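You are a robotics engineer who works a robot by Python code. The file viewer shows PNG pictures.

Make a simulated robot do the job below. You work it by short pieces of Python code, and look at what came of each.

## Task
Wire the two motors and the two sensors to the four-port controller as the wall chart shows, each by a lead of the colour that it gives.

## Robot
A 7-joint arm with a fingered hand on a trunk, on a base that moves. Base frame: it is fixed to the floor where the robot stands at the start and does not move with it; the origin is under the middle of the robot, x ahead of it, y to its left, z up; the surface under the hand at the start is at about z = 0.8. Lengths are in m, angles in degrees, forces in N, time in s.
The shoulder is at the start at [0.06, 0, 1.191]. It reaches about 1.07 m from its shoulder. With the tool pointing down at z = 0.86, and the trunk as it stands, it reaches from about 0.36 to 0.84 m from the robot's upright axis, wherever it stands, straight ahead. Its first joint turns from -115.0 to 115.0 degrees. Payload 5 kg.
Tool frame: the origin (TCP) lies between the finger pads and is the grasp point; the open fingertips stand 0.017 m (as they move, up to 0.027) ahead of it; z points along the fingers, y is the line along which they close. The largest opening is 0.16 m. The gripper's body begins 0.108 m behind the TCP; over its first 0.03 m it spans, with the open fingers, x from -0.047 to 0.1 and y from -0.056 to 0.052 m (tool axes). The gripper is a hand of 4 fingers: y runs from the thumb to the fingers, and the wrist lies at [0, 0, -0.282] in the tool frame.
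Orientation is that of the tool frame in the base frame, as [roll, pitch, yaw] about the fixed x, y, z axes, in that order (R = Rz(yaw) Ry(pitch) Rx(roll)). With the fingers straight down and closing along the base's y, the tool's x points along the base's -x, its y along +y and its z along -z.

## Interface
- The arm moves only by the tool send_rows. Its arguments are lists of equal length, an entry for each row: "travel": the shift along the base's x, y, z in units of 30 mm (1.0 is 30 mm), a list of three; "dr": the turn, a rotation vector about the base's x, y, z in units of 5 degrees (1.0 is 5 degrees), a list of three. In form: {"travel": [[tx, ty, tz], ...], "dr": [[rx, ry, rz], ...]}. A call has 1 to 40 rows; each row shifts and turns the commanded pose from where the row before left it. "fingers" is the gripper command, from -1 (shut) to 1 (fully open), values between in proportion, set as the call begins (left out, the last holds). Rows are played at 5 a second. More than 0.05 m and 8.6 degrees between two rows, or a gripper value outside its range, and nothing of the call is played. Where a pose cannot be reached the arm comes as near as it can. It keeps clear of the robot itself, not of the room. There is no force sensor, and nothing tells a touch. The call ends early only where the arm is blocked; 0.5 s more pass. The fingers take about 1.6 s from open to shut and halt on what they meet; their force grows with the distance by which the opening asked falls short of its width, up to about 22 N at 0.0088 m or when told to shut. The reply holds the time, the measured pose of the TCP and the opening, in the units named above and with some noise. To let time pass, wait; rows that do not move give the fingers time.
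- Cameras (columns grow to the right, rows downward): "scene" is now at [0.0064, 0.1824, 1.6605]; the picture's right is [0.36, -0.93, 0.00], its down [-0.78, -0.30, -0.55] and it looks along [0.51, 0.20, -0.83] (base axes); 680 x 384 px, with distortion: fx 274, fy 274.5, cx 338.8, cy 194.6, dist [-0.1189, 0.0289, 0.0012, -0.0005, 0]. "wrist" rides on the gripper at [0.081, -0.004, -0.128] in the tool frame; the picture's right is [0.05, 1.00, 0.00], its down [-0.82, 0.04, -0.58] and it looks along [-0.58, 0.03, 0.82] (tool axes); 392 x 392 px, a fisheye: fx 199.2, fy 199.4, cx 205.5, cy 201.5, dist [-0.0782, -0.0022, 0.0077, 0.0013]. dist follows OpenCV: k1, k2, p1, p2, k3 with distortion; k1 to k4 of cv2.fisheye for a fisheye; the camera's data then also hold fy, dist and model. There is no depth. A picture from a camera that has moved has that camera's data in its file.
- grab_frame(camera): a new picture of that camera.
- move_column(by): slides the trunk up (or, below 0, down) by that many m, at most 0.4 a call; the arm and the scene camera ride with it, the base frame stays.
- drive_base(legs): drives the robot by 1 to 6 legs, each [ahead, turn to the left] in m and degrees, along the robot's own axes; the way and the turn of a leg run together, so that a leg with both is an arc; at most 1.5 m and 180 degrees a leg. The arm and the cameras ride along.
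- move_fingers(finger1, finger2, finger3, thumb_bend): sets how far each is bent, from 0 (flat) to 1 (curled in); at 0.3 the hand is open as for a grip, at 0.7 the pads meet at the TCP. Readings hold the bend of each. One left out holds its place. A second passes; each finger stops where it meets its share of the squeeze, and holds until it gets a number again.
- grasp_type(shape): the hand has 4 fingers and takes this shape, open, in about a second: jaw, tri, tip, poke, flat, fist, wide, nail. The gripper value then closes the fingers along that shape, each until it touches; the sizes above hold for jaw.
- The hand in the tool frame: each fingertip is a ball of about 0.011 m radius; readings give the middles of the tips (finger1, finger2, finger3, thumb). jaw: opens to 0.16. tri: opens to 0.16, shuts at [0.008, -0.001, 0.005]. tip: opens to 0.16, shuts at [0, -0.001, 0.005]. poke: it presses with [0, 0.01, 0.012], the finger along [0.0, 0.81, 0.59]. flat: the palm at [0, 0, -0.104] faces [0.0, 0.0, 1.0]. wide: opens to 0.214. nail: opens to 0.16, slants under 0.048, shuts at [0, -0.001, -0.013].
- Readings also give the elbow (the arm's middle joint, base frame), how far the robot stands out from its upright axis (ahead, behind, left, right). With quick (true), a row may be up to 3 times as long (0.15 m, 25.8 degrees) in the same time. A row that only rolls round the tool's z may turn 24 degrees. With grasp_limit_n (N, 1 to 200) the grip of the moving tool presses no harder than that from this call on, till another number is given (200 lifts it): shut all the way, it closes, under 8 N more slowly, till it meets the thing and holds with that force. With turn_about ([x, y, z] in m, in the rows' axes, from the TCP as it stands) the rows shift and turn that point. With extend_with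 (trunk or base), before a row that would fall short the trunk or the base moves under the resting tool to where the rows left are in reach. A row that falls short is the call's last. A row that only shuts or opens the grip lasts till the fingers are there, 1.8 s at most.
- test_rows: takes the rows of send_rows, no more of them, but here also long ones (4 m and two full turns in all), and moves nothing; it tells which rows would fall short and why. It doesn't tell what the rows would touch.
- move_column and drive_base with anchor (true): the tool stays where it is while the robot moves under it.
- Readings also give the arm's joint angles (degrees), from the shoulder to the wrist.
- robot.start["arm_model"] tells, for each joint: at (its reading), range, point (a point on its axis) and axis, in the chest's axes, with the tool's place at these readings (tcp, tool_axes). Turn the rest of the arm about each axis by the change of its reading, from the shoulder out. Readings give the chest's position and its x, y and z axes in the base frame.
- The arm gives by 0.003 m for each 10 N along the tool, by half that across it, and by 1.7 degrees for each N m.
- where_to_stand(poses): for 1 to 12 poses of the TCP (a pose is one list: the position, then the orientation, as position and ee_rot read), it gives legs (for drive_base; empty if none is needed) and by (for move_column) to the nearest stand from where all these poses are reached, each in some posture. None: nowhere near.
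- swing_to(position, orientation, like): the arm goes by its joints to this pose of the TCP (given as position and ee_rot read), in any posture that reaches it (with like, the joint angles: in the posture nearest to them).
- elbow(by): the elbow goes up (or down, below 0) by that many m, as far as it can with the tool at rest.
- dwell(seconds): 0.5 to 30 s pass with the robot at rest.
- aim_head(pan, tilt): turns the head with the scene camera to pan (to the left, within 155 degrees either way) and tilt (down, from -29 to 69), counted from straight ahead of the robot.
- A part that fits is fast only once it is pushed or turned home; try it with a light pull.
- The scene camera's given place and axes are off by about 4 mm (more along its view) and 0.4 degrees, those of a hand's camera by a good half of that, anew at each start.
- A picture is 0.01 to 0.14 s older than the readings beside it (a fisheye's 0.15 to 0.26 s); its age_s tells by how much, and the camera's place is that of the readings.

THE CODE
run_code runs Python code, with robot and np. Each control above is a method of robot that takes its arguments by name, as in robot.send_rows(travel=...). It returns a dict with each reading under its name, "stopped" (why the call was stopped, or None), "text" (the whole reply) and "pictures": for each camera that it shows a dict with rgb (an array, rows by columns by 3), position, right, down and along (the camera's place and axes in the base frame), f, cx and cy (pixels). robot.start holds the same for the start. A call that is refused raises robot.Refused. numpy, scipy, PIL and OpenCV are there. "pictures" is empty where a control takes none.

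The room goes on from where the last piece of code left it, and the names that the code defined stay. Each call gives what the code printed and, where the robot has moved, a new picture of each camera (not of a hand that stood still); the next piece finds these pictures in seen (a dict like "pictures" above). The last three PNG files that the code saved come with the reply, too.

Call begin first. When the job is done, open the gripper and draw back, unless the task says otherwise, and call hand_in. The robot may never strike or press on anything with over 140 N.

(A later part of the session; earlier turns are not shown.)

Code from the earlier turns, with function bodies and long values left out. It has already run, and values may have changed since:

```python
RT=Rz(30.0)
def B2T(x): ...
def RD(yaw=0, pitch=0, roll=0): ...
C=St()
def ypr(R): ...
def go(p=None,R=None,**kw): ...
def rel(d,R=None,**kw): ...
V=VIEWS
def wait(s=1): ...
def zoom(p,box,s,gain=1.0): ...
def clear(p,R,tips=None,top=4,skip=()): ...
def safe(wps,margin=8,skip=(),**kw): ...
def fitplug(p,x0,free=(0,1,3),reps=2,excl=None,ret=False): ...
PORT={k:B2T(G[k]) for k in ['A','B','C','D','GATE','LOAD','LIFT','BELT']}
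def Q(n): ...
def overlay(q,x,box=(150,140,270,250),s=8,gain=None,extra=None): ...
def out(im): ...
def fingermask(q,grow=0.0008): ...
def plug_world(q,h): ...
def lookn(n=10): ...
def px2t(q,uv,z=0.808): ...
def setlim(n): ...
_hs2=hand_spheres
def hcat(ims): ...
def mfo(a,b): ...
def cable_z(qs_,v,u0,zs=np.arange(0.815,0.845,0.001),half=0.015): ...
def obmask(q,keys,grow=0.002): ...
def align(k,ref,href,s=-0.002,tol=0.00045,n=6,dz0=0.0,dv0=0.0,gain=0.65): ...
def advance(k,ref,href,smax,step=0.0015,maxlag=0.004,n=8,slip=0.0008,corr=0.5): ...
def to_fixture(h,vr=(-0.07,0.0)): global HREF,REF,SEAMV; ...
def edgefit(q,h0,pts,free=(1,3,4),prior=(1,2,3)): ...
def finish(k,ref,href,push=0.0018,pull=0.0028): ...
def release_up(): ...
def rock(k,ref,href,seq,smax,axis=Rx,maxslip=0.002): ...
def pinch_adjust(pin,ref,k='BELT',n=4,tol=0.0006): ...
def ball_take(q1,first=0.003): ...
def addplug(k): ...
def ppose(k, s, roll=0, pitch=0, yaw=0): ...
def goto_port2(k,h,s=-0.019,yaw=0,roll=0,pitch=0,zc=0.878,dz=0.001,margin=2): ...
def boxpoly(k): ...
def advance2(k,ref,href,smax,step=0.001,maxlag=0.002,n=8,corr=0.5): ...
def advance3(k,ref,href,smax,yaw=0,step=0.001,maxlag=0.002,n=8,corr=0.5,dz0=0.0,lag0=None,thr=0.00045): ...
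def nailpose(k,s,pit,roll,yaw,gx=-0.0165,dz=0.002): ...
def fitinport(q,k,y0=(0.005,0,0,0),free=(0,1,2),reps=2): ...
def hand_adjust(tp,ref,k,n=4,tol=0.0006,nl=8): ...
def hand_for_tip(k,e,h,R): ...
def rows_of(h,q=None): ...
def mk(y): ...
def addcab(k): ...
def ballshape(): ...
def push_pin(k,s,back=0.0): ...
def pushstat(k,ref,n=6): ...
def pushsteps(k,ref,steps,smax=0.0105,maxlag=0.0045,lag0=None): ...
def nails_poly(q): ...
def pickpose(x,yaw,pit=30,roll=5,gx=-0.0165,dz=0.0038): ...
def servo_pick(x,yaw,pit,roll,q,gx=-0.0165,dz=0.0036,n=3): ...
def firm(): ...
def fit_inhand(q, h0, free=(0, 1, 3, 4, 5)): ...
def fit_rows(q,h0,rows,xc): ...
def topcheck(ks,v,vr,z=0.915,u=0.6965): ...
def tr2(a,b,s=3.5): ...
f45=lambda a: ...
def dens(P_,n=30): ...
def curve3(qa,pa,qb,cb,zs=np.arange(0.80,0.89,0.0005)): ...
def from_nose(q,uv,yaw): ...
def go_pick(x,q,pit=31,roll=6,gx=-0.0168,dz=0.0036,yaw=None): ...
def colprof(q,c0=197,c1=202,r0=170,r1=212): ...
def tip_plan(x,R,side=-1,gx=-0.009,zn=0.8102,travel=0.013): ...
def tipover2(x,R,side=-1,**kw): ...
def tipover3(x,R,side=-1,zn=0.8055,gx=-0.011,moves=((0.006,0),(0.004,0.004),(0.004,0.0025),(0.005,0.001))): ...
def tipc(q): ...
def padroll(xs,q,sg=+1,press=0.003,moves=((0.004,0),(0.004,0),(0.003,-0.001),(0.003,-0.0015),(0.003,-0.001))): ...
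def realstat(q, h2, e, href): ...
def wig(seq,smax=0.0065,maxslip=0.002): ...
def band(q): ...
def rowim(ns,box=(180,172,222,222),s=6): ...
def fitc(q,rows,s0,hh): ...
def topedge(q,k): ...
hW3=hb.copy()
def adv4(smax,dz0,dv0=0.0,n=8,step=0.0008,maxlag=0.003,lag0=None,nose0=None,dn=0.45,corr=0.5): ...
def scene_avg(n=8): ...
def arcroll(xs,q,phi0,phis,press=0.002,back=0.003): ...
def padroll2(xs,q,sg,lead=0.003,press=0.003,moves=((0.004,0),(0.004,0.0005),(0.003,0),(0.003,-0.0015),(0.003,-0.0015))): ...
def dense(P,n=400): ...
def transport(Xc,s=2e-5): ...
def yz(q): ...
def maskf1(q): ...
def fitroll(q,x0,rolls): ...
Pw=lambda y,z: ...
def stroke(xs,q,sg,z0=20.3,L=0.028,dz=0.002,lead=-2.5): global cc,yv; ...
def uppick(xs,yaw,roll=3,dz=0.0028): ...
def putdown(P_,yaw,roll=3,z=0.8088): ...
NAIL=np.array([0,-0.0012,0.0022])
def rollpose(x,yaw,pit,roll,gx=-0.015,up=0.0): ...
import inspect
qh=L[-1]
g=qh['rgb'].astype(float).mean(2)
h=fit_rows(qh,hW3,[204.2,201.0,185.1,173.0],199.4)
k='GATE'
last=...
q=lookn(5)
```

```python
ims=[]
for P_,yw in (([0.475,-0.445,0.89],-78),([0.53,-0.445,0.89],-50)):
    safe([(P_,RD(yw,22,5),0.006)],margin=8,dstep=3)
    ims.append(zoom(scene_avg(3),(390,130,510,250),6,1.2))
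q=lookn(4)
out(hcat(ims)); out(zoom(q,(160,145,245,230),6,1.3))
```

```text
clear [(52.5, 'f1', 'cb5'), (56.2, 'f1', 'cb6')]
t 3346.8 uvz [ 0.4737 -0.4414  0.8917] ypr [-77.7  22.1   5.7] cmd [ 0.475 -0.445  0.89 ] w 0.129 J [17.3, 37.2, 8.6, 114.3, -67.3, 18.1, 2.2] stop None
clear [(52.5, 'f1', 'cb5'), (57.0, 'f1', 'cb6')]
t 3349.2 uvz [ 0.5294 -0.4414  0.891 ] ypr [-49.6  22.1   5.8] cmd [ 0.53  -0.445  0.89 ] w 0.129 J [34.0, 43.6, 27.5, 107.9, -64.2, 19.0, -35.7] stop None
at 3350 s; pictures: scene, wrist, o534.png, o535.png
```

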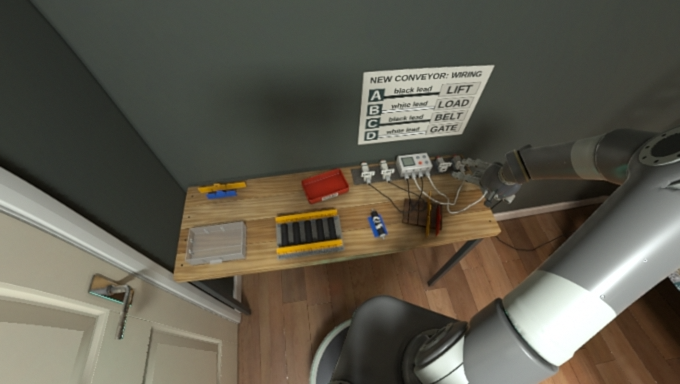

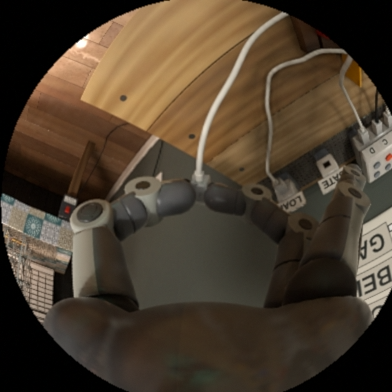

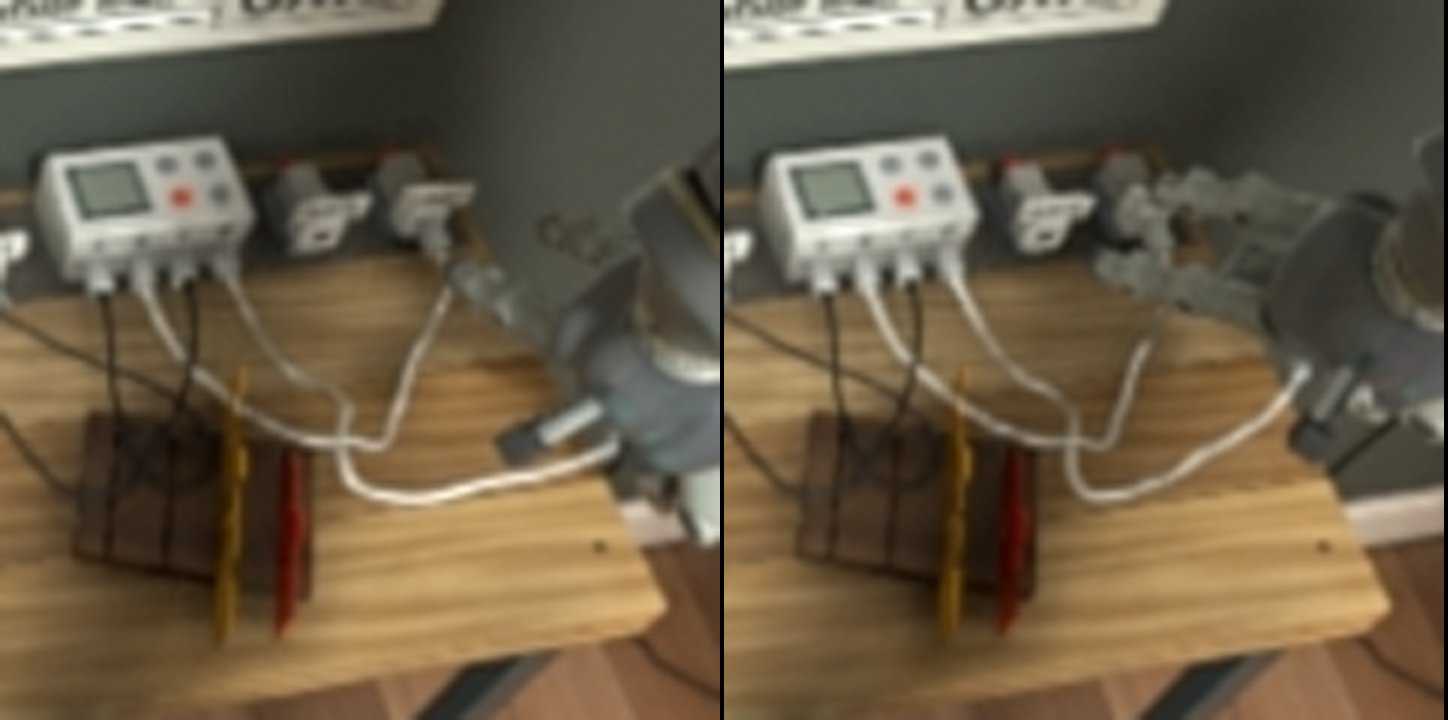

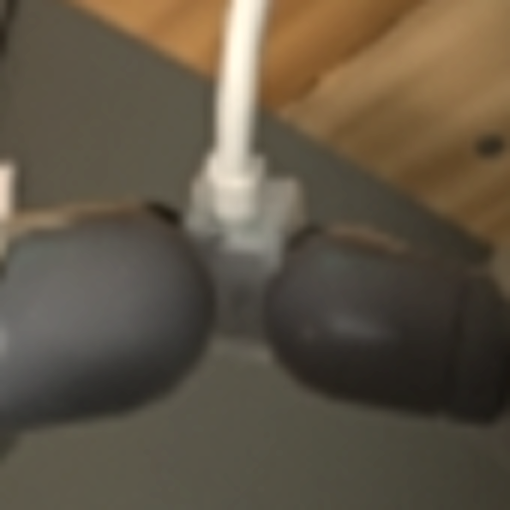

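```python
ims=[]
for P_,yw in (([0.58,-0.425,0.89],-25),([0.615,-0.38,0.885],-3)):
    safe([(P_,RD(yw,22,5),0.006)],margin=8,dstep=3)
    ims.append(zoom(scene_avg(3),(390,130,510,250),6,1.2))
q=lookn(4)
out(hcat(ims)); out(zoom(q,(160,145,245,230),6,1.3))
```

```text
clear [(48.7, 'f3', 'GATElab'), (57.5, 'f3', 'ctrl')]
t 3352.0 uvz [ 0.5789 -0.4223  0.8908] ypr [-24.7  22.    5.5] cmd [ 0.58  -0.425  0.89 ] w 0.129 J [44.1, 53.9, 44.2, 100.0, -62.0, 29.3, -73.5] stop None
clear [(41.1, 'thtip', 'cb5'), (41.1, 'thtip', 'cb6')]
t 3354.2 uvz [ 0.6144 -0.3778  0.8868] ypr [-2.8 21.9  5.5] cmd [ 0.615 -0.38   0.885] w 0.129 J [45.2, 61.9, 53.1, 94.4, -61.3, 39.1, -102.1] stop None
at 3355 s; pictures: scene, wrist, o536.png, o537.png
```

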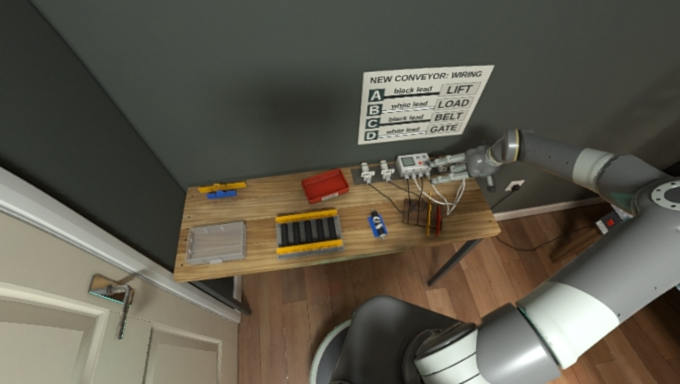

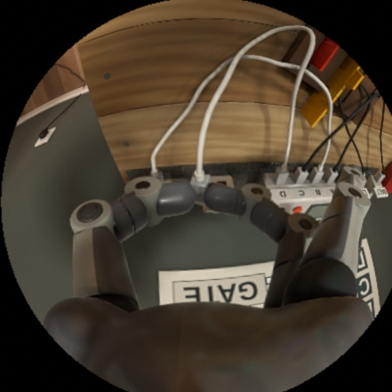

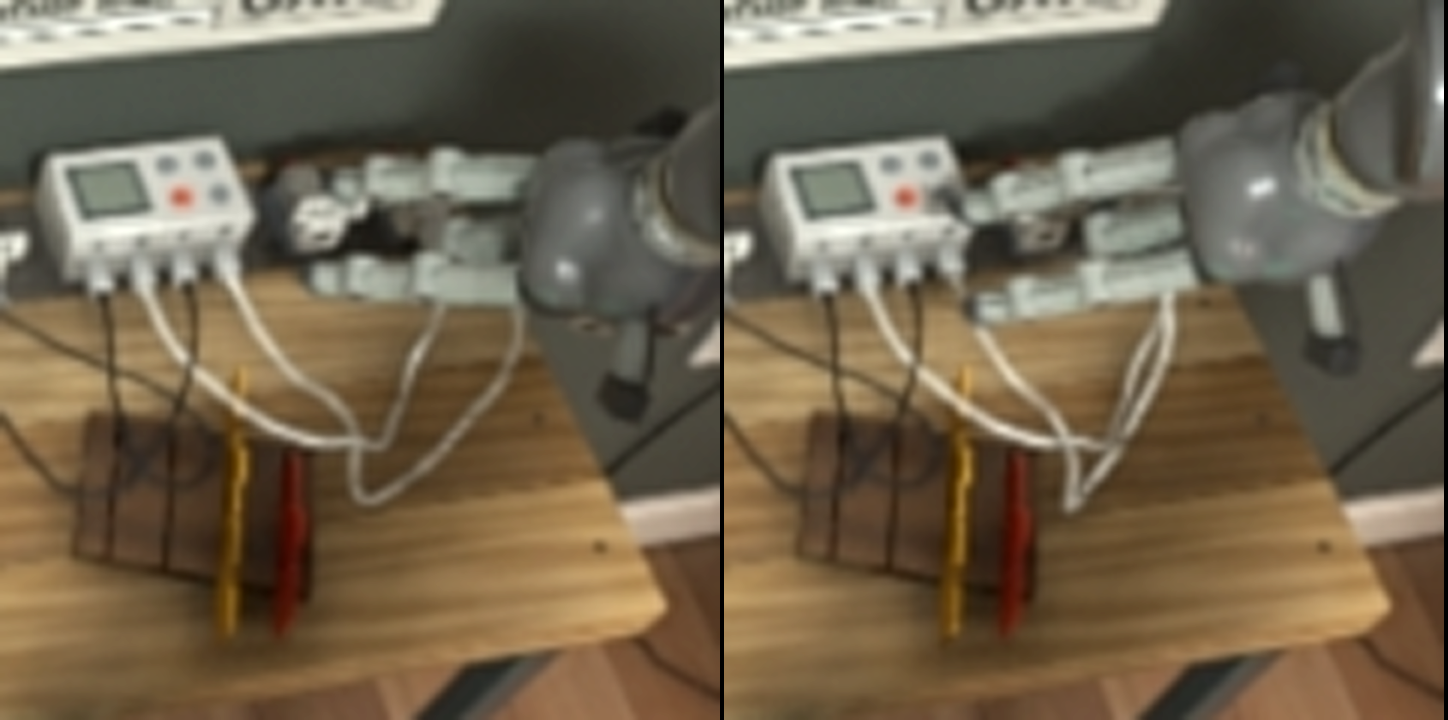

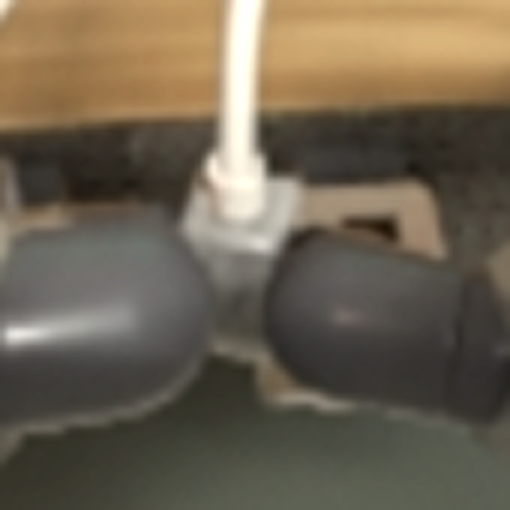

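```python
R=RD(4,22,4); P_=hand_for_tip(k,[-0.022,0,0.0],h,R); print(P_)
safe([(P_+[0,0,0.02],R,0.005),(P_,R,0.004)],margin=1,dstep=3)
q=lookn(20); qh2=q
xw=plug_world(q,h); print(xw)
out(zoom(q,(100,60,320,280),4,1.3))
out(overlay(q,xw,(170,160,230,220),12))
```

```text
[ 0.629  -0.3527  0.8408]
clear [(5.7, 'th', 'cb6'), (6.6, 'f1', 'cb1')]
t 3357.8 uvz [ 0.6292 -0.3515  0.8419] ypr [ 4.2 22.   4.6] cmd [ 0.629  -0.3527  0.8408] w 0.129 J [41.8, 66.9, 51.7, 92.7, -64.5, 37.4, -105.2] stop None
[ 0.646  -0.3512  0.8371  4.2469  0.2208  2.6767]
at 3358 s; pictures: scene, wrist, o538.png, o539.png
```

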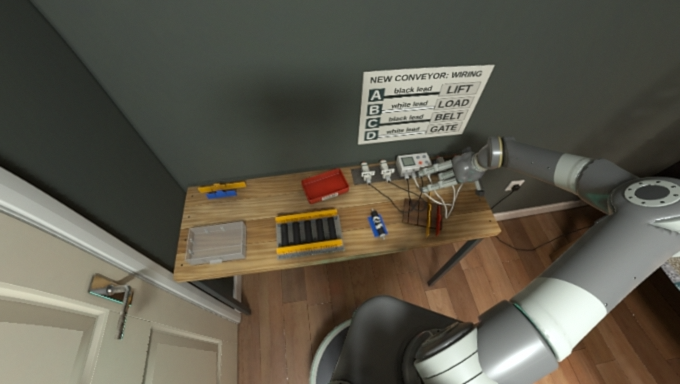

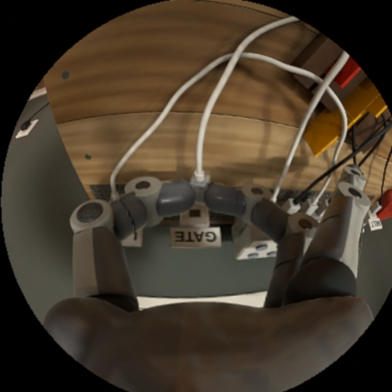

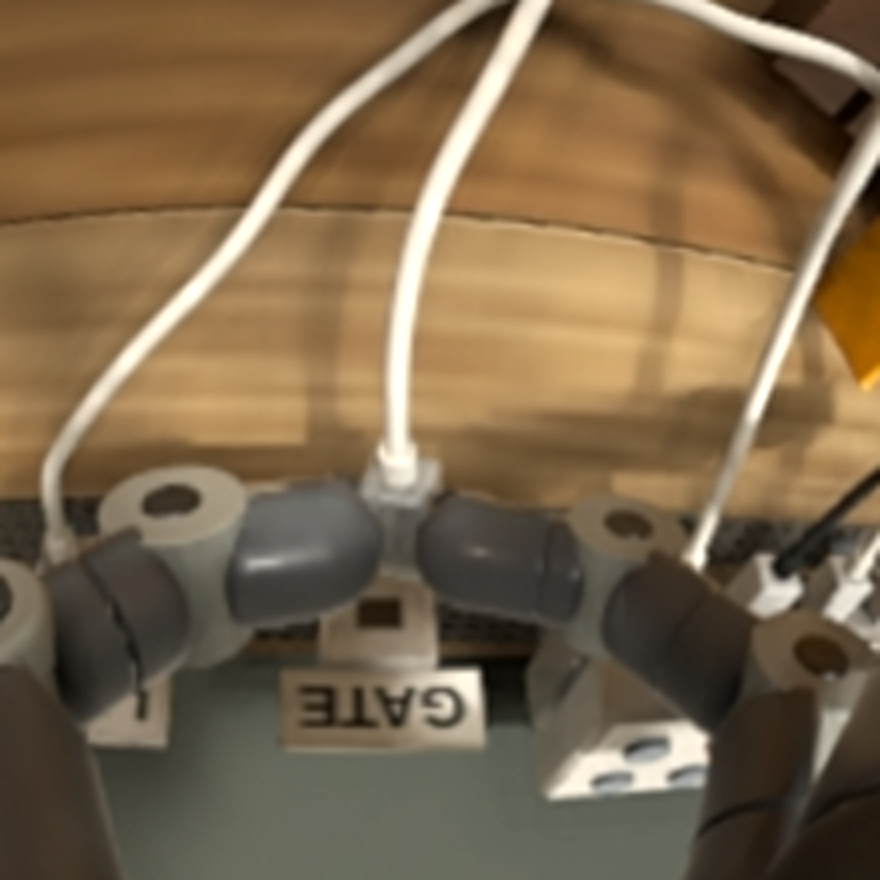

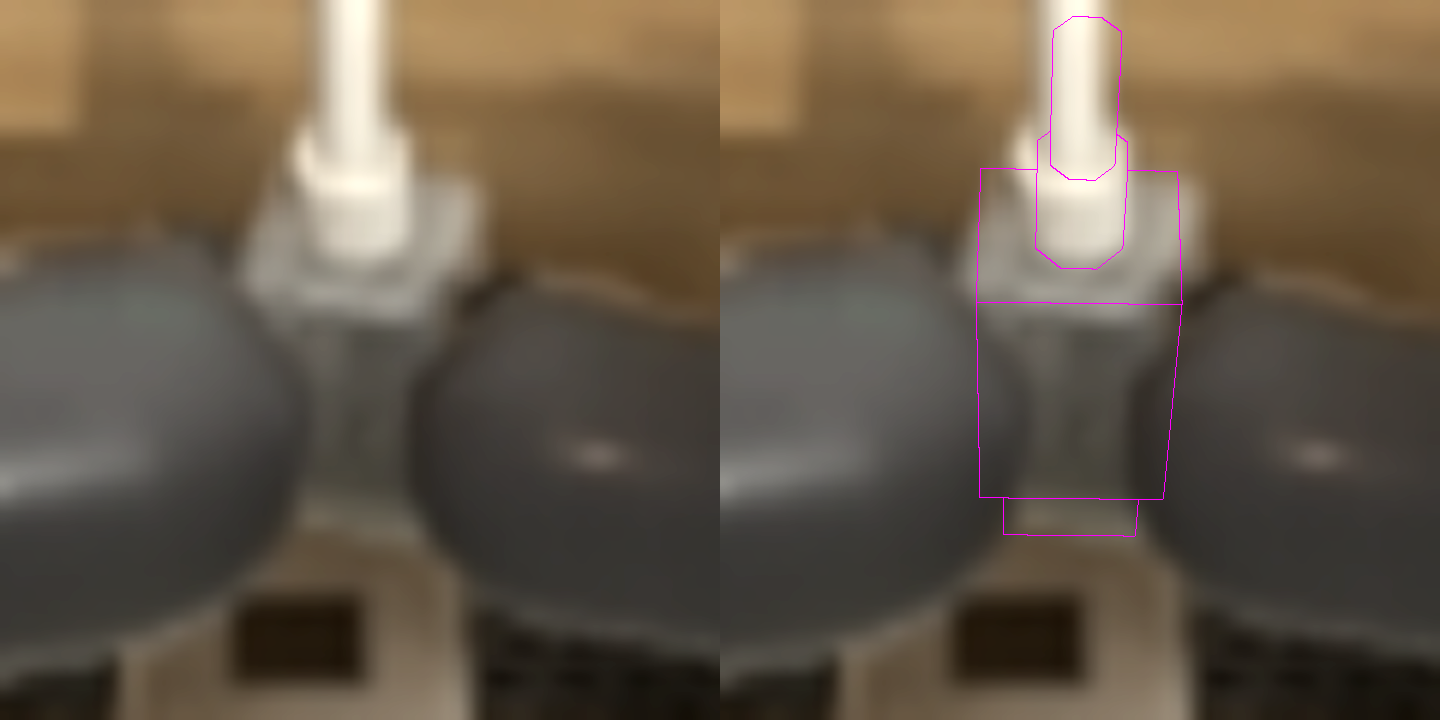

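```python
for r0 in (2.7,10,18):
    xx=xw.copy(); xx[5]=r0
    xf,rms,fv=fitplug(q,xx,free=(1,2,3,4,5),excl=fingermask(q,0.0008)); print(np.round(xf,4),round(rms,2))
out(overlay(q,xf,(175,162,225,212),14,gain=1.6))
g=q['rgb'].astype(float).mean(2)
print('   ',np.arange(188,213))
for r in list(range(171,190))+list(range(199,208)): print(r,np.round(g[r,188:213]).astype(int))
```

```text
[ 0.646  -0.3496  0.8367  7.5449 -2.4434 18.8219] 8.13
[ 0.646  -0.3497  0.837   7.2591 -1.7955 18.4523] 8.14
[ 0.646  -0.3498  0.8368  7.0319 -2.2166 19.5507] 8.17
    [188 189 190 191 192 193 194 195 196 197 198 199 200 201 202 203 204 205 206 207 208 209 210 211 212]
171 [ 74  75  77  79  82  89 118 154 146 158 180 193 192 178 163 146 112  96  95  95  94  89  85  83  82]
172 [ 72  73  74  76  82  94 132 173 158 161 178 191 191 181 173 161 117  96  95  96  94  89  85  83  82]
173 [ 70  71  71  73  82  95 133 178 172 171 180 190 190 184 180 167 120  97  97  98  95  89  85  82  81]
174 [ 68  69  69  72  86  92 121 168 180 184 190 197 196 193 187 170 125 105 105 106 102  94  86  80  79]
175 [ 66  67  67  73  89  89 105 147 177 190 198 205 205 201 191 171 134 120 119 120 119 106  89  78  76]
176 [ 64  64  66  76  94  97 103 129 157 171 180 187 190 189 184 170 138 125 127 131 131 114  93  77  72]
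177 [ 62  61  67  83 101 106 109 123 144 156 165 174 177 180 181 170 140 127 131 137 135 116  92  73  68]
178 [ 58  58  70  93 110 114 114 121 139 153 164 171 174 178 179 169 141 129 133 139 134 112  86  67  64]
179 [ 54  58  76 103 115 119 118 118 135 155 166 171 174 178 177 164 138 130 135 139 129 106  81  63  60]
180 [ 53  62  82 106 115 119 116 113 128 148 161 167 171 172 164 148 131 131 136 136 122 101  78  60  57]
181 [ 57  67  89 111 119 119 114 108 115 129 140 146 150 145 136 128 126 129 131 126 111  94  76  57  53]
182 [ 65  74  96 116 121 120 116 110 110 116 122 127 127 120 115 115 122 124 119 107  94  83  67  49  45]
183 [ 72  79  96 115 119 117 117 119 120 120 122 122 118 114 113 116 122 118 103  84  74  64  51  39  40]
184 [ 73  74  85 102 108 107 111 121 128 129 127 125 123 124 125 126 122 109  91  71  55  42  37  44  51]
185 [ 74  70  72  83  94  97 100 105 109 110 112 115 116 122 125 124 116 100  82  65  46  38  42  51  56]
186 [ 75  70  67  70  82  89  89  86  87  88  90  94  96 101 105 104  98  88  76  62  48  46  50  54  56]
187 [76 72 68 67 74 80 80 75 78 79 75 71 69 71 73 75 76 76 70 59 52 51 53 55 59]
188 [77 73 69 65 65 69 73 75 79 78 73 65 61 62 64 66 69 70 64 53 49 51 54 57 60]
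189 [76 73 70 66 63 63 66 73 77 77 72 65 62 63 64 65 65 62 55 47 48 52 55 59 61]
199 [50 48 46 44 43 42 46 53 56 56 56 56 54 55 53 48 37 36 38 40 42 44 45 45 46]
200 [48 46 44 42 41 41 49 59 61 60 59 58 56 56 54 50 39 36 37 39 42 43 44 44 45]
201 [46 44 42 41 40 41 52 66 68 67 66 65 64 62 61 56 44 37 37 38 41 42 43 43 44]
202 [45 43 41 40 39 43 56 72 77 75 73 72 71 71 69 66 55 42 36 37 40 41 42 43 44]
203 [43 42 41 39 40 47 60 75 80 78 75 75 77 77 77 76 67 50 37 36 38 40 41 41 43]
204 [42 41 40 40 43 51 60 66 67 68 70 73 78 79 80 82 77 58 41 36 38 39 40 41 42]
205 [42 41 41 43 48 56 62 64 63 64 65 67 69 71 72 74 74 63 50 40 38 39 40 40 42]
206 [42 42 44 49 57 62 65 65 64 63 63 62 62 64 65 66 69 66 60 51 42 39 40 40 41]
207 [43 45 52 59 65 67 67 66 64 64 63 62 62 64 65 65 66 68 69 65 51 43 41 41 42]
at 3358 s; pictures: o540.png
```

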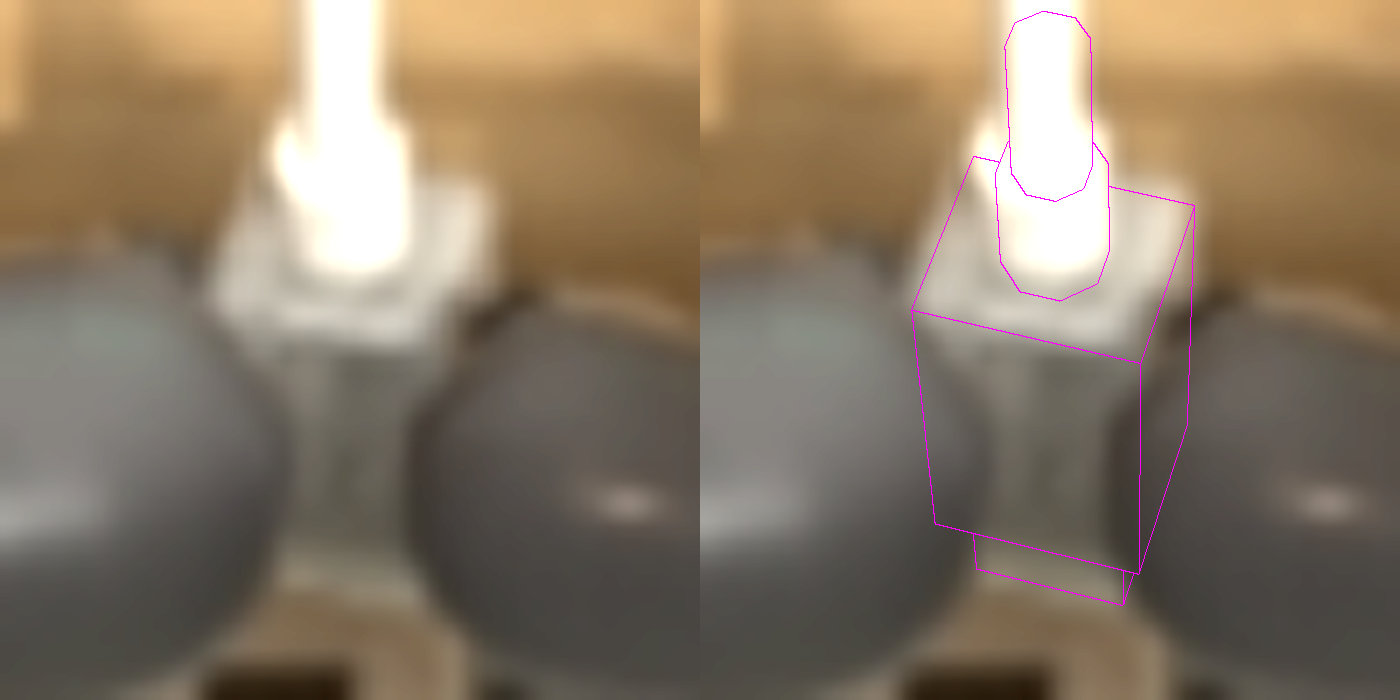

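```python
ims=[]
for nm in ('v1012','v1112','v1133'):
    qq=Q(nm); xx=plug_world(qq,hW3)
    xf_,rms,fv=fitplug(qq,xx,free=(1,2,3,4,5),excl=fingermask(qq,0.0008)); print(nm,np.round(ypr(qq['hand'][1]),1),np.round(xf_,4),round(rms,2),qq['read']['fingertips'])
    ims.append(zoom(qq,(175,162,225,212),9,1.6))
ims.append(zoom(q,(175,162,225,212),9,1.6))
out(hcat(ims))
```

```text
v1012 [ 1.4 29.7  4.1] [ 0.6619 -0.0475  0.8343  2.2086  1.9622 -2.2914] 7.96 [[0.0293, 0.1252, -0.0155], [0.0002, 0.0116, -0.0109], [-0.03, 0.1247, -0.015], [-0.0001, -0.0154, -0.014]]
v1112 [ 2.7 28.1  3.2] [ 0.6659 -0.2805  0.8363  2.5073  6.728  -1.301 ] 5.87 [[0.0305, 0.1257, -0.0161], [-0.0001, 0.0121, -0.011], [-0.0308, 0.1256, -0.016], [0.0001, -0.0162, -0.0127]]
v1133 [ 2.8 28.   3.2] [ 0.6664 -0.2794  0.8317  3.0438  2.3546 -2.2096] 6.41 [[0.0305, 0.1257, -0.0161], [-0.0001, 0.0121, -0.011], [-0.0308, 0.1256, -0.016], [0.0001, -0.0162, -0.0127]]
at 3358 s; pictures: o541.png
```

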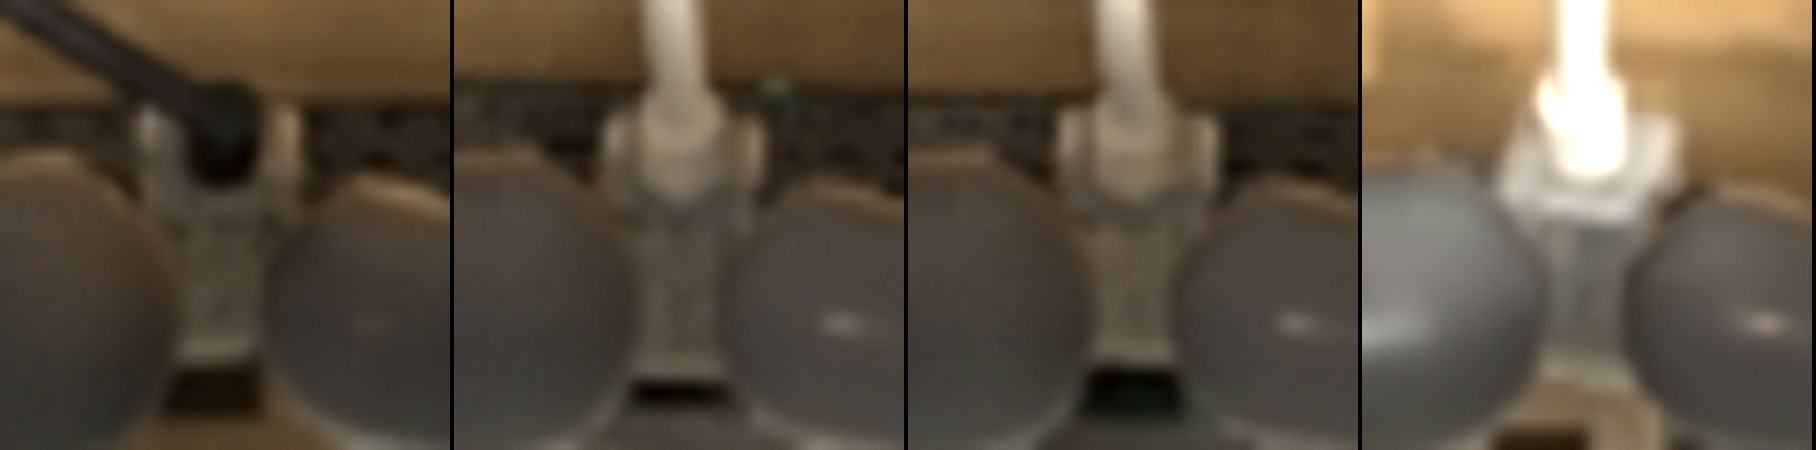

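```python
hR=h.copy(); hR[5]=14; hR[1]=-0.0008
print(clear(np.array([0.44,-0.44,0.811]),RD(-92,25,6),top=6))
safe([([0.615,-0.37,0.885],RD(0,22,5),0.006),([0.58,-0.425,0.89],RD(-25,22,5),0.008),([0.53,-0.445,0.885],RD(-50,22,5),0.008)],margin=3,dstep=3.5)
safe([([0.46,-0.445,0.87],RD(-82,22,5),0.008),([0.44,-0.44,0.83],RD(-92,22,5),0.006)],margin=5,dstep=3.5)
q=lookn(10)
xw=plug_world(q,hR); xf,rms,fv=fitplug(q,xw,free=(0,2,3,4,5),excl=fingermask(q,0.0008)); print(np.round(xw,4),np.round(xf,4),round(rms,2))
out(overlay(q,xf,(175,162,225,212),12)); out(zoom(scene_avg(3),(390,130,510,250),6,1.2))
```

```text
[(6.5, 'thtip', 'table'), (9.6, 'f2tip', 'table'), (9.7, 'th', 'table'), (13.9, 'f1', 'table'), (16.5, 'f2', 'table'), (27.0, 'f1', 'cb5')]
clear [(14.8, 'f1', 'cb1'), (14.8, 'th', 'cb6')]
t 3363.9 uvz [ 0.5294 -0.4429  0.8878] ypr [-49.8  22.1   5.3] cmd [ 0.53  -0.445  0.885] w 0.129 J [33.5, 44.0, 27.2, 107.6, -65.6, 19.5, -34.5] stop None
clear [(23.9, 'f1', 'cb5'), (25.5, 'thtip', 'table')]
t 3367.9 uvz [ 0.4383 -0.4355  0.8326] ypr [-91.4  21.9   5.7] cmd [ 0.44 -0.44  0.83] w 0.129 J [2.3, 43.6, -8.4, 115.9, -72.2, 10.6, 30.4] stop None
[  0.4379  -0.4526   0.8283 -91.3626   0.2105  19.6587] [  0.4385  -0.4526   0.8282 -86.8742   4.2046  19.6492] 13.62
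at 3368 s; pictures: scene, wrist, o542.png, o543.png
```

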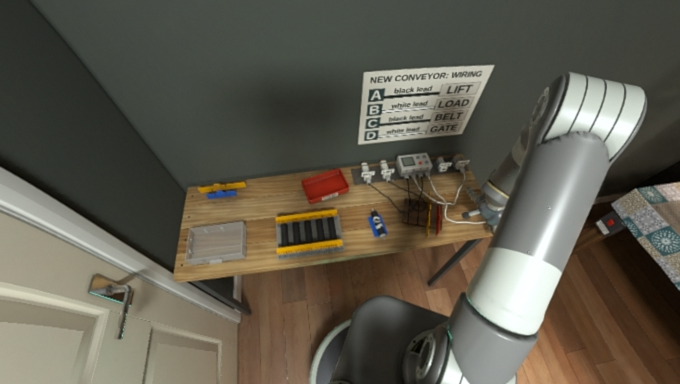

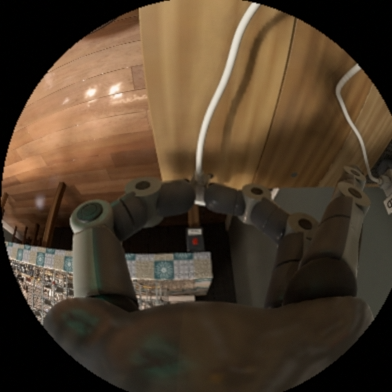

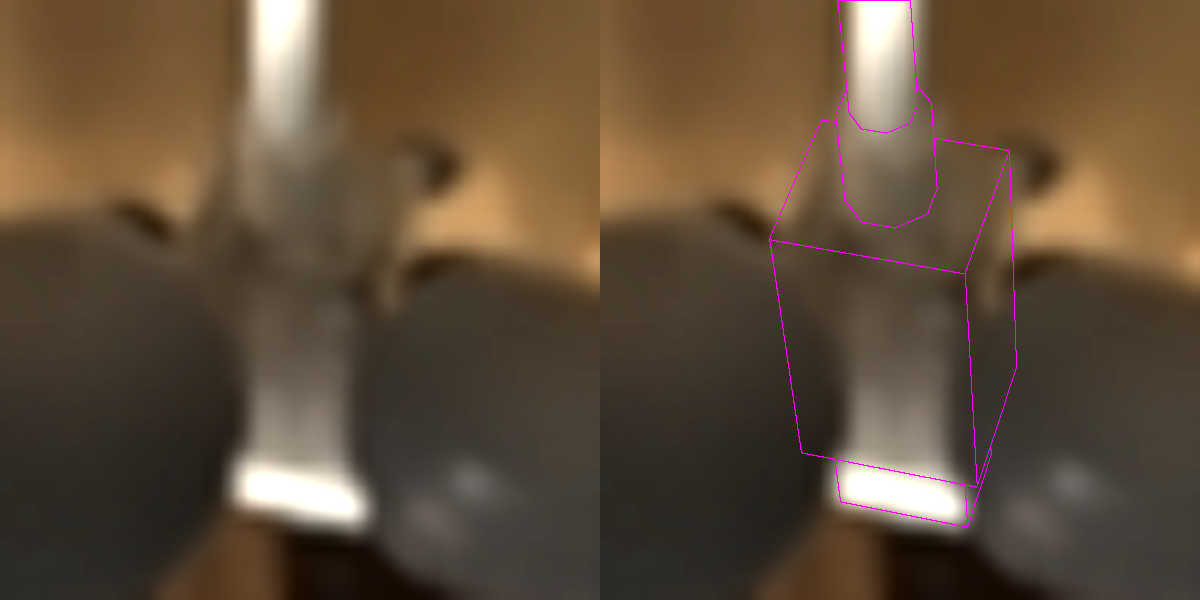

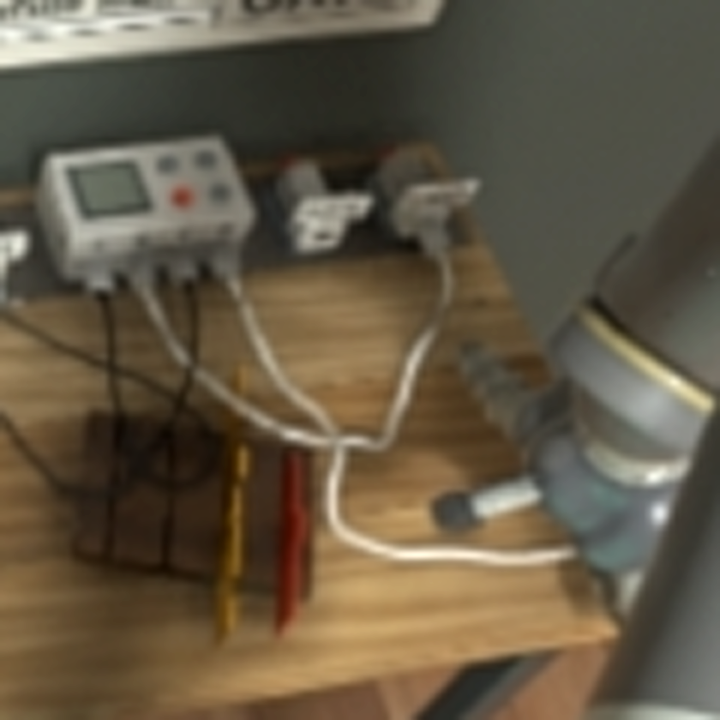

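```python
try: print('screw',px2t(q,(210.5,176),0.8002))
except Exception as e: print(e)
def st(n=5):
    q=lookn(n); r=q['read']; print('hand',np.round(q['hand'][0],4),np.round(ypr(q['hand'][1]),1),'lag',np.round((q['hand'][0]-B2T(C.p))*1e3,1),r['bend'],r['fingertips'][1],r['fingertips'][3]); return q
ZB=(175,162,225,212)
ims=[]
go([0.443,-0.432,0.818],RD(-92,23,5),step=0.004,verbose=False); q=st(); ims.append(zoom(q,ZB,9,1.5))
rel([0,0,0.8135-q['hand'][0][2]],step=0.002,verbose=False); q=st(); ims.append(zoom(q,ZB,9,1.5))
rel([0,0,0.812-q['hand'][0][2]],step=0.002,verbose=False); q=st(); ims.append(zoom(q,ZB,9,1.5))
out(hcat(ims))
```

```text
screw [ 0.4503 -0.4612  0.8002]
hand [ 0.4426 -0.4283  0.8204] [-91.7  22.9   5.5] lag [-0.4  3.7  2.4] [0.01, 0.74, 0.04, 0.6] [-0.0001, 0.0126, -0.0123] [-0.0002, -0.0157, -0.0124]
hand [ 0.4417 -0.4284  0.8134] [-91.7  22.9   5.5] lag [-1.3  3.6  2.3] [0.01, 0.74, 0.04, 0.6] [-0.0001, 0.0126, -0.0123] [-0.0002, -0.0157, -0.0124]
hand [ 0.4406 -0.4289  0.8115] [-91.7  22.9   5.5] lag [-2.4  3.1  1.8] [0.01, 0.74, 0.04, 0.6] [-0.0001, 0.0126, -0.0123] [-0.0002, -0.0157, -0.0124]
at 3373 s; pictures: scene, wrist, o544.png
```

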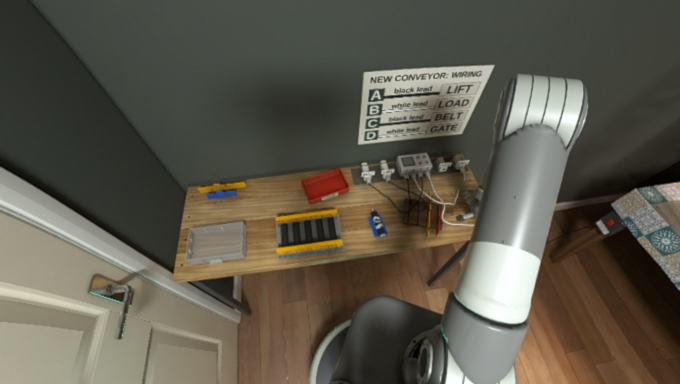

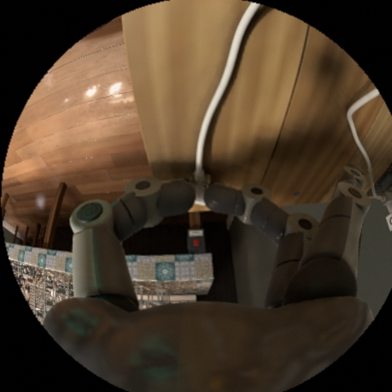

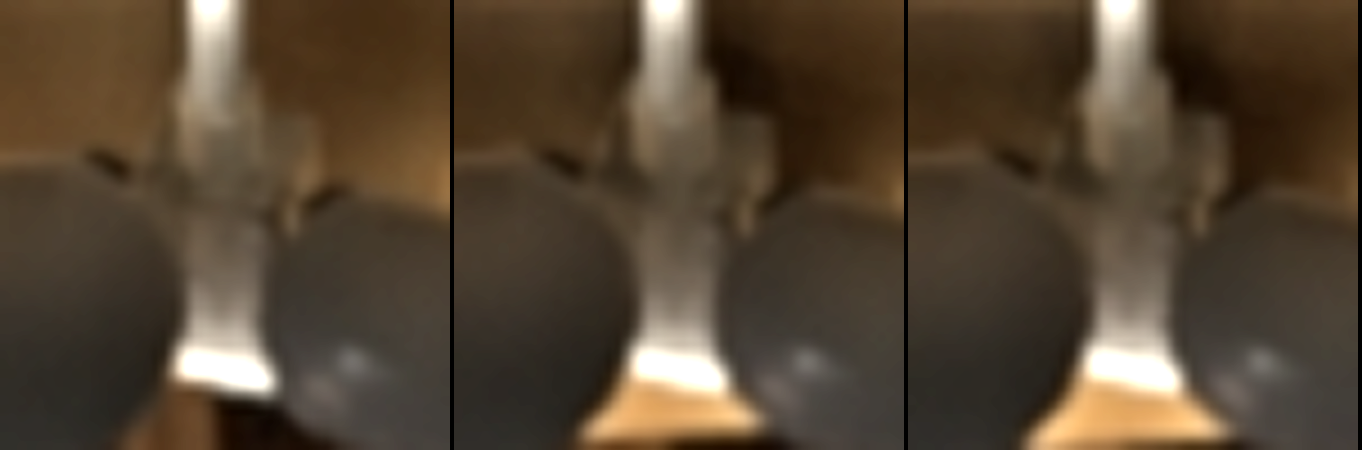

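```python
def noseslope(q):
    b=q['rgb'][...,2].astype(float); o=[]
    for c in range(196,204):
        pr=b[197:211,c]; i=int(np.argmax(pr[:10])); lo=pr[i+3:i+6].mean(); th=(pr[i]+lo)/2
        j=i+np.nonzero(pr[i:]<th)[0][0]; o.append(197+j-1+(pr[j-1]-th)/(pr[j-1]-pr[j]))
    a=np.polyfit(np.arange(196,204)-199.5,o,1); return round(np.degrees(np.arctan(a[0])),1),round(a[1],2)
print(noseslope(q))
ims=[]
for i in range(4):
    rel([0,0,-0.0008],step=0.002,verbose=False); q=st(); print(noseslope(q)); ims.append(zoom(q,ZB,9,1.5))
out(hcat(ims))
```

```text
(np.float64(12.2), np.float64(204.33))
hand [ 0.4416 -0.4284  0.8113] [-91.7  22.8   5.5] lag [-1.4  3.6  2.4] [0.01, 0.74, 0.04, 0.6] [-0.0001, 0.0126, -0.0123] [-0.0002, -0.0157, -0.0124]
(np.float64(12.2), np.float64(204.32))
hand [ 0.4416 -0.4284  0.8112] [-91.6  22.9   5.6] lag [-1.4  3.6  3.1] [0.01, 0.74, 0.04, 0.6] [-0.0001, 0.0126, -0.0123] [-0.0002, -0.0157, -0.0124]
(np.float64(12.2), np.float64(204.32))
hand [ 0.4416 -0.4284  0.8112] [-91.6  22.9   5.6] lag [-1.4  3.6  3.9] [0.01, 0.74, 0.04, 0.6] [-0.0001, 0.0126, -0.0123] [-0.0002, -0.0157, -0.0124]
(np.float64(12.2), np.float64(204.32))
hand [ 0.4421 -0.4271  0.811 ] [-91.6  23.    5.6] lag [-0.9  4.9  4.5] [0.01, 0.74, 0.04, 0.6] [-0.0001, 0.0126, -0.0123] [-0.0002, -0.0157, -0.0124]
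(np.float64(11.6), np.float64(204.44))
at 3376 s; pictures: scene, wrist, o545.png
```

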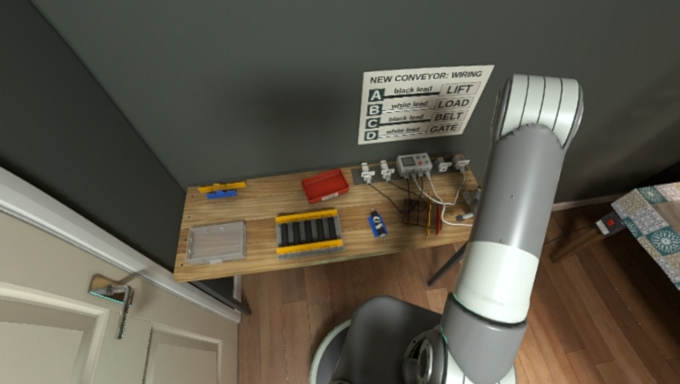

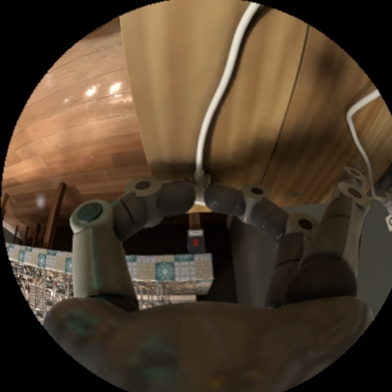

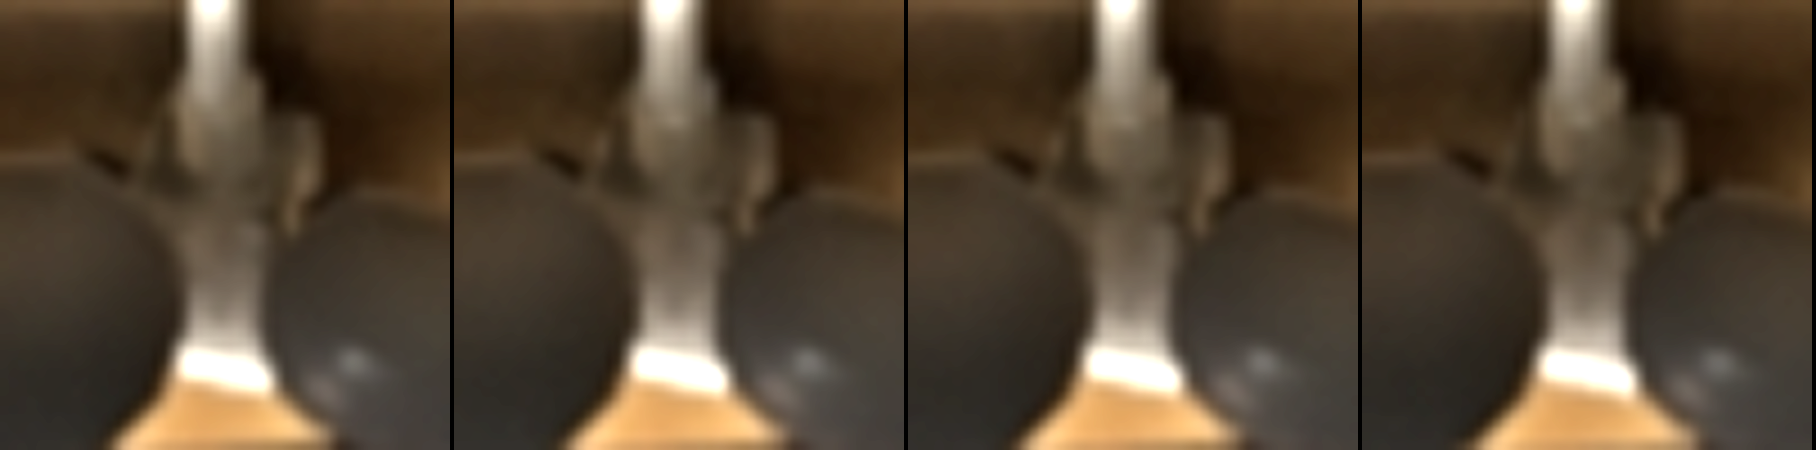

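```python
ims=[]
for lim in (12,8,5):
    setlim(lim); wait(0.5); q=st(); print(noseslope(q)); ims.append(zoom(q,ZB,9,1.5))
    if noseslope(q)[0]<3: break
out(hcat(ims))
```

```text
lim 12 [0.01, 0.74, 0.04, 0.6] [[0.0303, 0.1242, -0.014], [-0.0001, 0.0126, -0.0123], [-0.0298, 0.1232, -0.0132], [-0.0002, -0.0157, -0.0124]]
w 0.1285 bend [0.01, 0.73, 0.03, 0.6] tips [[0.0303, 0.1242, -0.014], [0.0006, 0.0129, -0.0107], [-0.0298, 0.1232, -0.0132], [-0.0002, -0.0157, -0.0124]]
hand [ 0.4418 -0.4271  0.8107] [-91.6  23.    5.6] lag [-1.2  4.9  4.2] [0.01, 0.73, 0.03, 0.6] [0.0006, 0.0129, -0.0107] [-0.0002, -0.0157, -0.0124]
(np.float64(10.1), np.float64(204.32))
lim 8 [0.01, 0.73, 0.04, 0.6] [[0.0303, 0.1242, -0.014], [0.0006, 0.0129, -0.0107], [-0.0298, 0.1232, -0.0132], [-0.0002, -0.0157, -0.0124]]
w 0.1282 bend [0.01, 0.73, 0.02, 0.6] tips [[0.0303, 0.1242, -0.014], [0.0006, 0.0129, -0.0107], [-0.0306, 0.1244, -0.0137], [0.0003, -0.015, -0.0132]]
hand [ 0.4417 -0.4275  0.8102] [-91.6  23.    5.6] lag [-1.3  4.5  3.7] [0.01, 0.73, 0.02, 0.6] [0.0006, 0.0129, -0.0107] [0.0003, -0.015, -0.0132]
(np.float64(8.6), np.float64(204.36))
lim 5 [0.01, 0.73, 0.02, 0.6] [[0.0303, 0.1242, -0.014], [0.0006, 0.0129, -0.0107], [-0.03, 0.1232, -0.0125], [0.0003, -0.015, -0.0132]]
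w 0.1271 bend [0.01, 0.73, 0.02, 0.6] tips [[0.0303, 0.1242, -0.014], [0.0002, 0.014, -0.0111], [-0.03, 0.1232, -0.0125], [0.0003, -0.015, -0.0132]]
hand [ 0.4414 -0.4273  0.8099] [-91.6  23.    5.6] lag [-1.6  4.7  3.4] [0.01, 0.73, 0.02, 0.6] [0.0002, 0.014, -0.0111] [0.0003, -0.015, -0.0132]
(np.float64(2.7), np.float64(205.03))
at 3381 s; pictures: scene, wrist, o546.png
```

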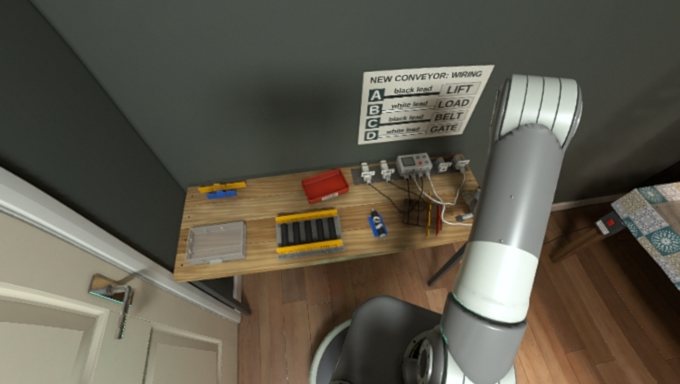

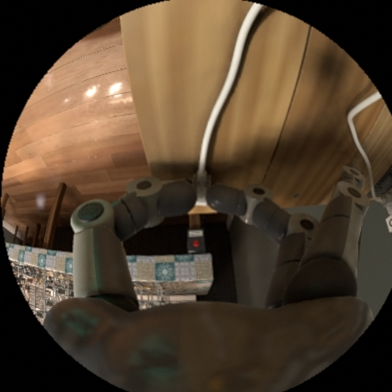

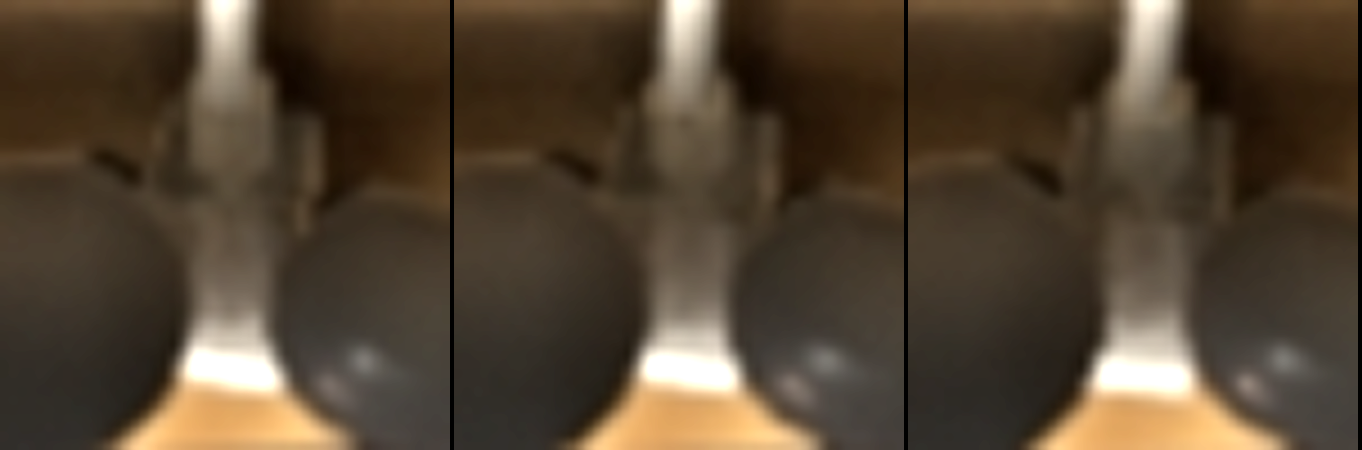

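```python
def reorient(Rn,d=(0,0,0)):
    p=B2T(C.p); R=RT.T@C.R; c=p+R@NAIL
    return go(c-Rn@NAIL+np.array(d),Rn,step=0.002,dstep=1.5,verbose=False)
ims=[]
reorient(RD(-92,25.5,5.5),(0,0,-0.0003)); q=st(); print(noseslope(q)); ims.append(zoom(q,ZB,9,1.5))
reorient(RD(-92,28,6),(0,0,-0.0003)); q=st(); print(noseslope(q)); ims.append(zoom(q,ZB,9,1.5))
rel([0,0,-0.0008],step=0.002,verbose=False); q=st(); print(noseslope(q)); ims.append(zoom(q,ZB,9,1.5))
out(hcat(ims))
```

```text
hand [ 0.441  -0.4281  0.8092] [-91.5  25.3   6. ] lag [-1.9  3.8  3. ] [0.01, 0.73, 0.02, 0.6] [0.0002, 0.014, -0.0111] [0.0003, -0.0146, -0.0147]
(np.float64(-6.4), np.float64(203.08))
hand [ 0.4415 -0.4279  0.8089] [-91.8  27.9   6.5] lag [-1.5  3.9  3.1] [0.01, 0.73, 0.02, 0.6] [0.0002, 0.014, -0.0111] [0.0003, -0.0146, -0.0147]
(np.float64(-4.6), np.float64(201.97))
hand [ 0.4415 -0.4279  0.8089] [-91.8  27.9   6.5] lag [-1.4  4.   3.9] [0.01, 0.73, 0.02, 0.6] [0.0002, 0.014, -0.0111] [0.0003, -0.0146, -0.0147]
(np.float64(-32.3), np.float64(202.81))
at 3384 s; pictures: scene, wrist, o547.png
```

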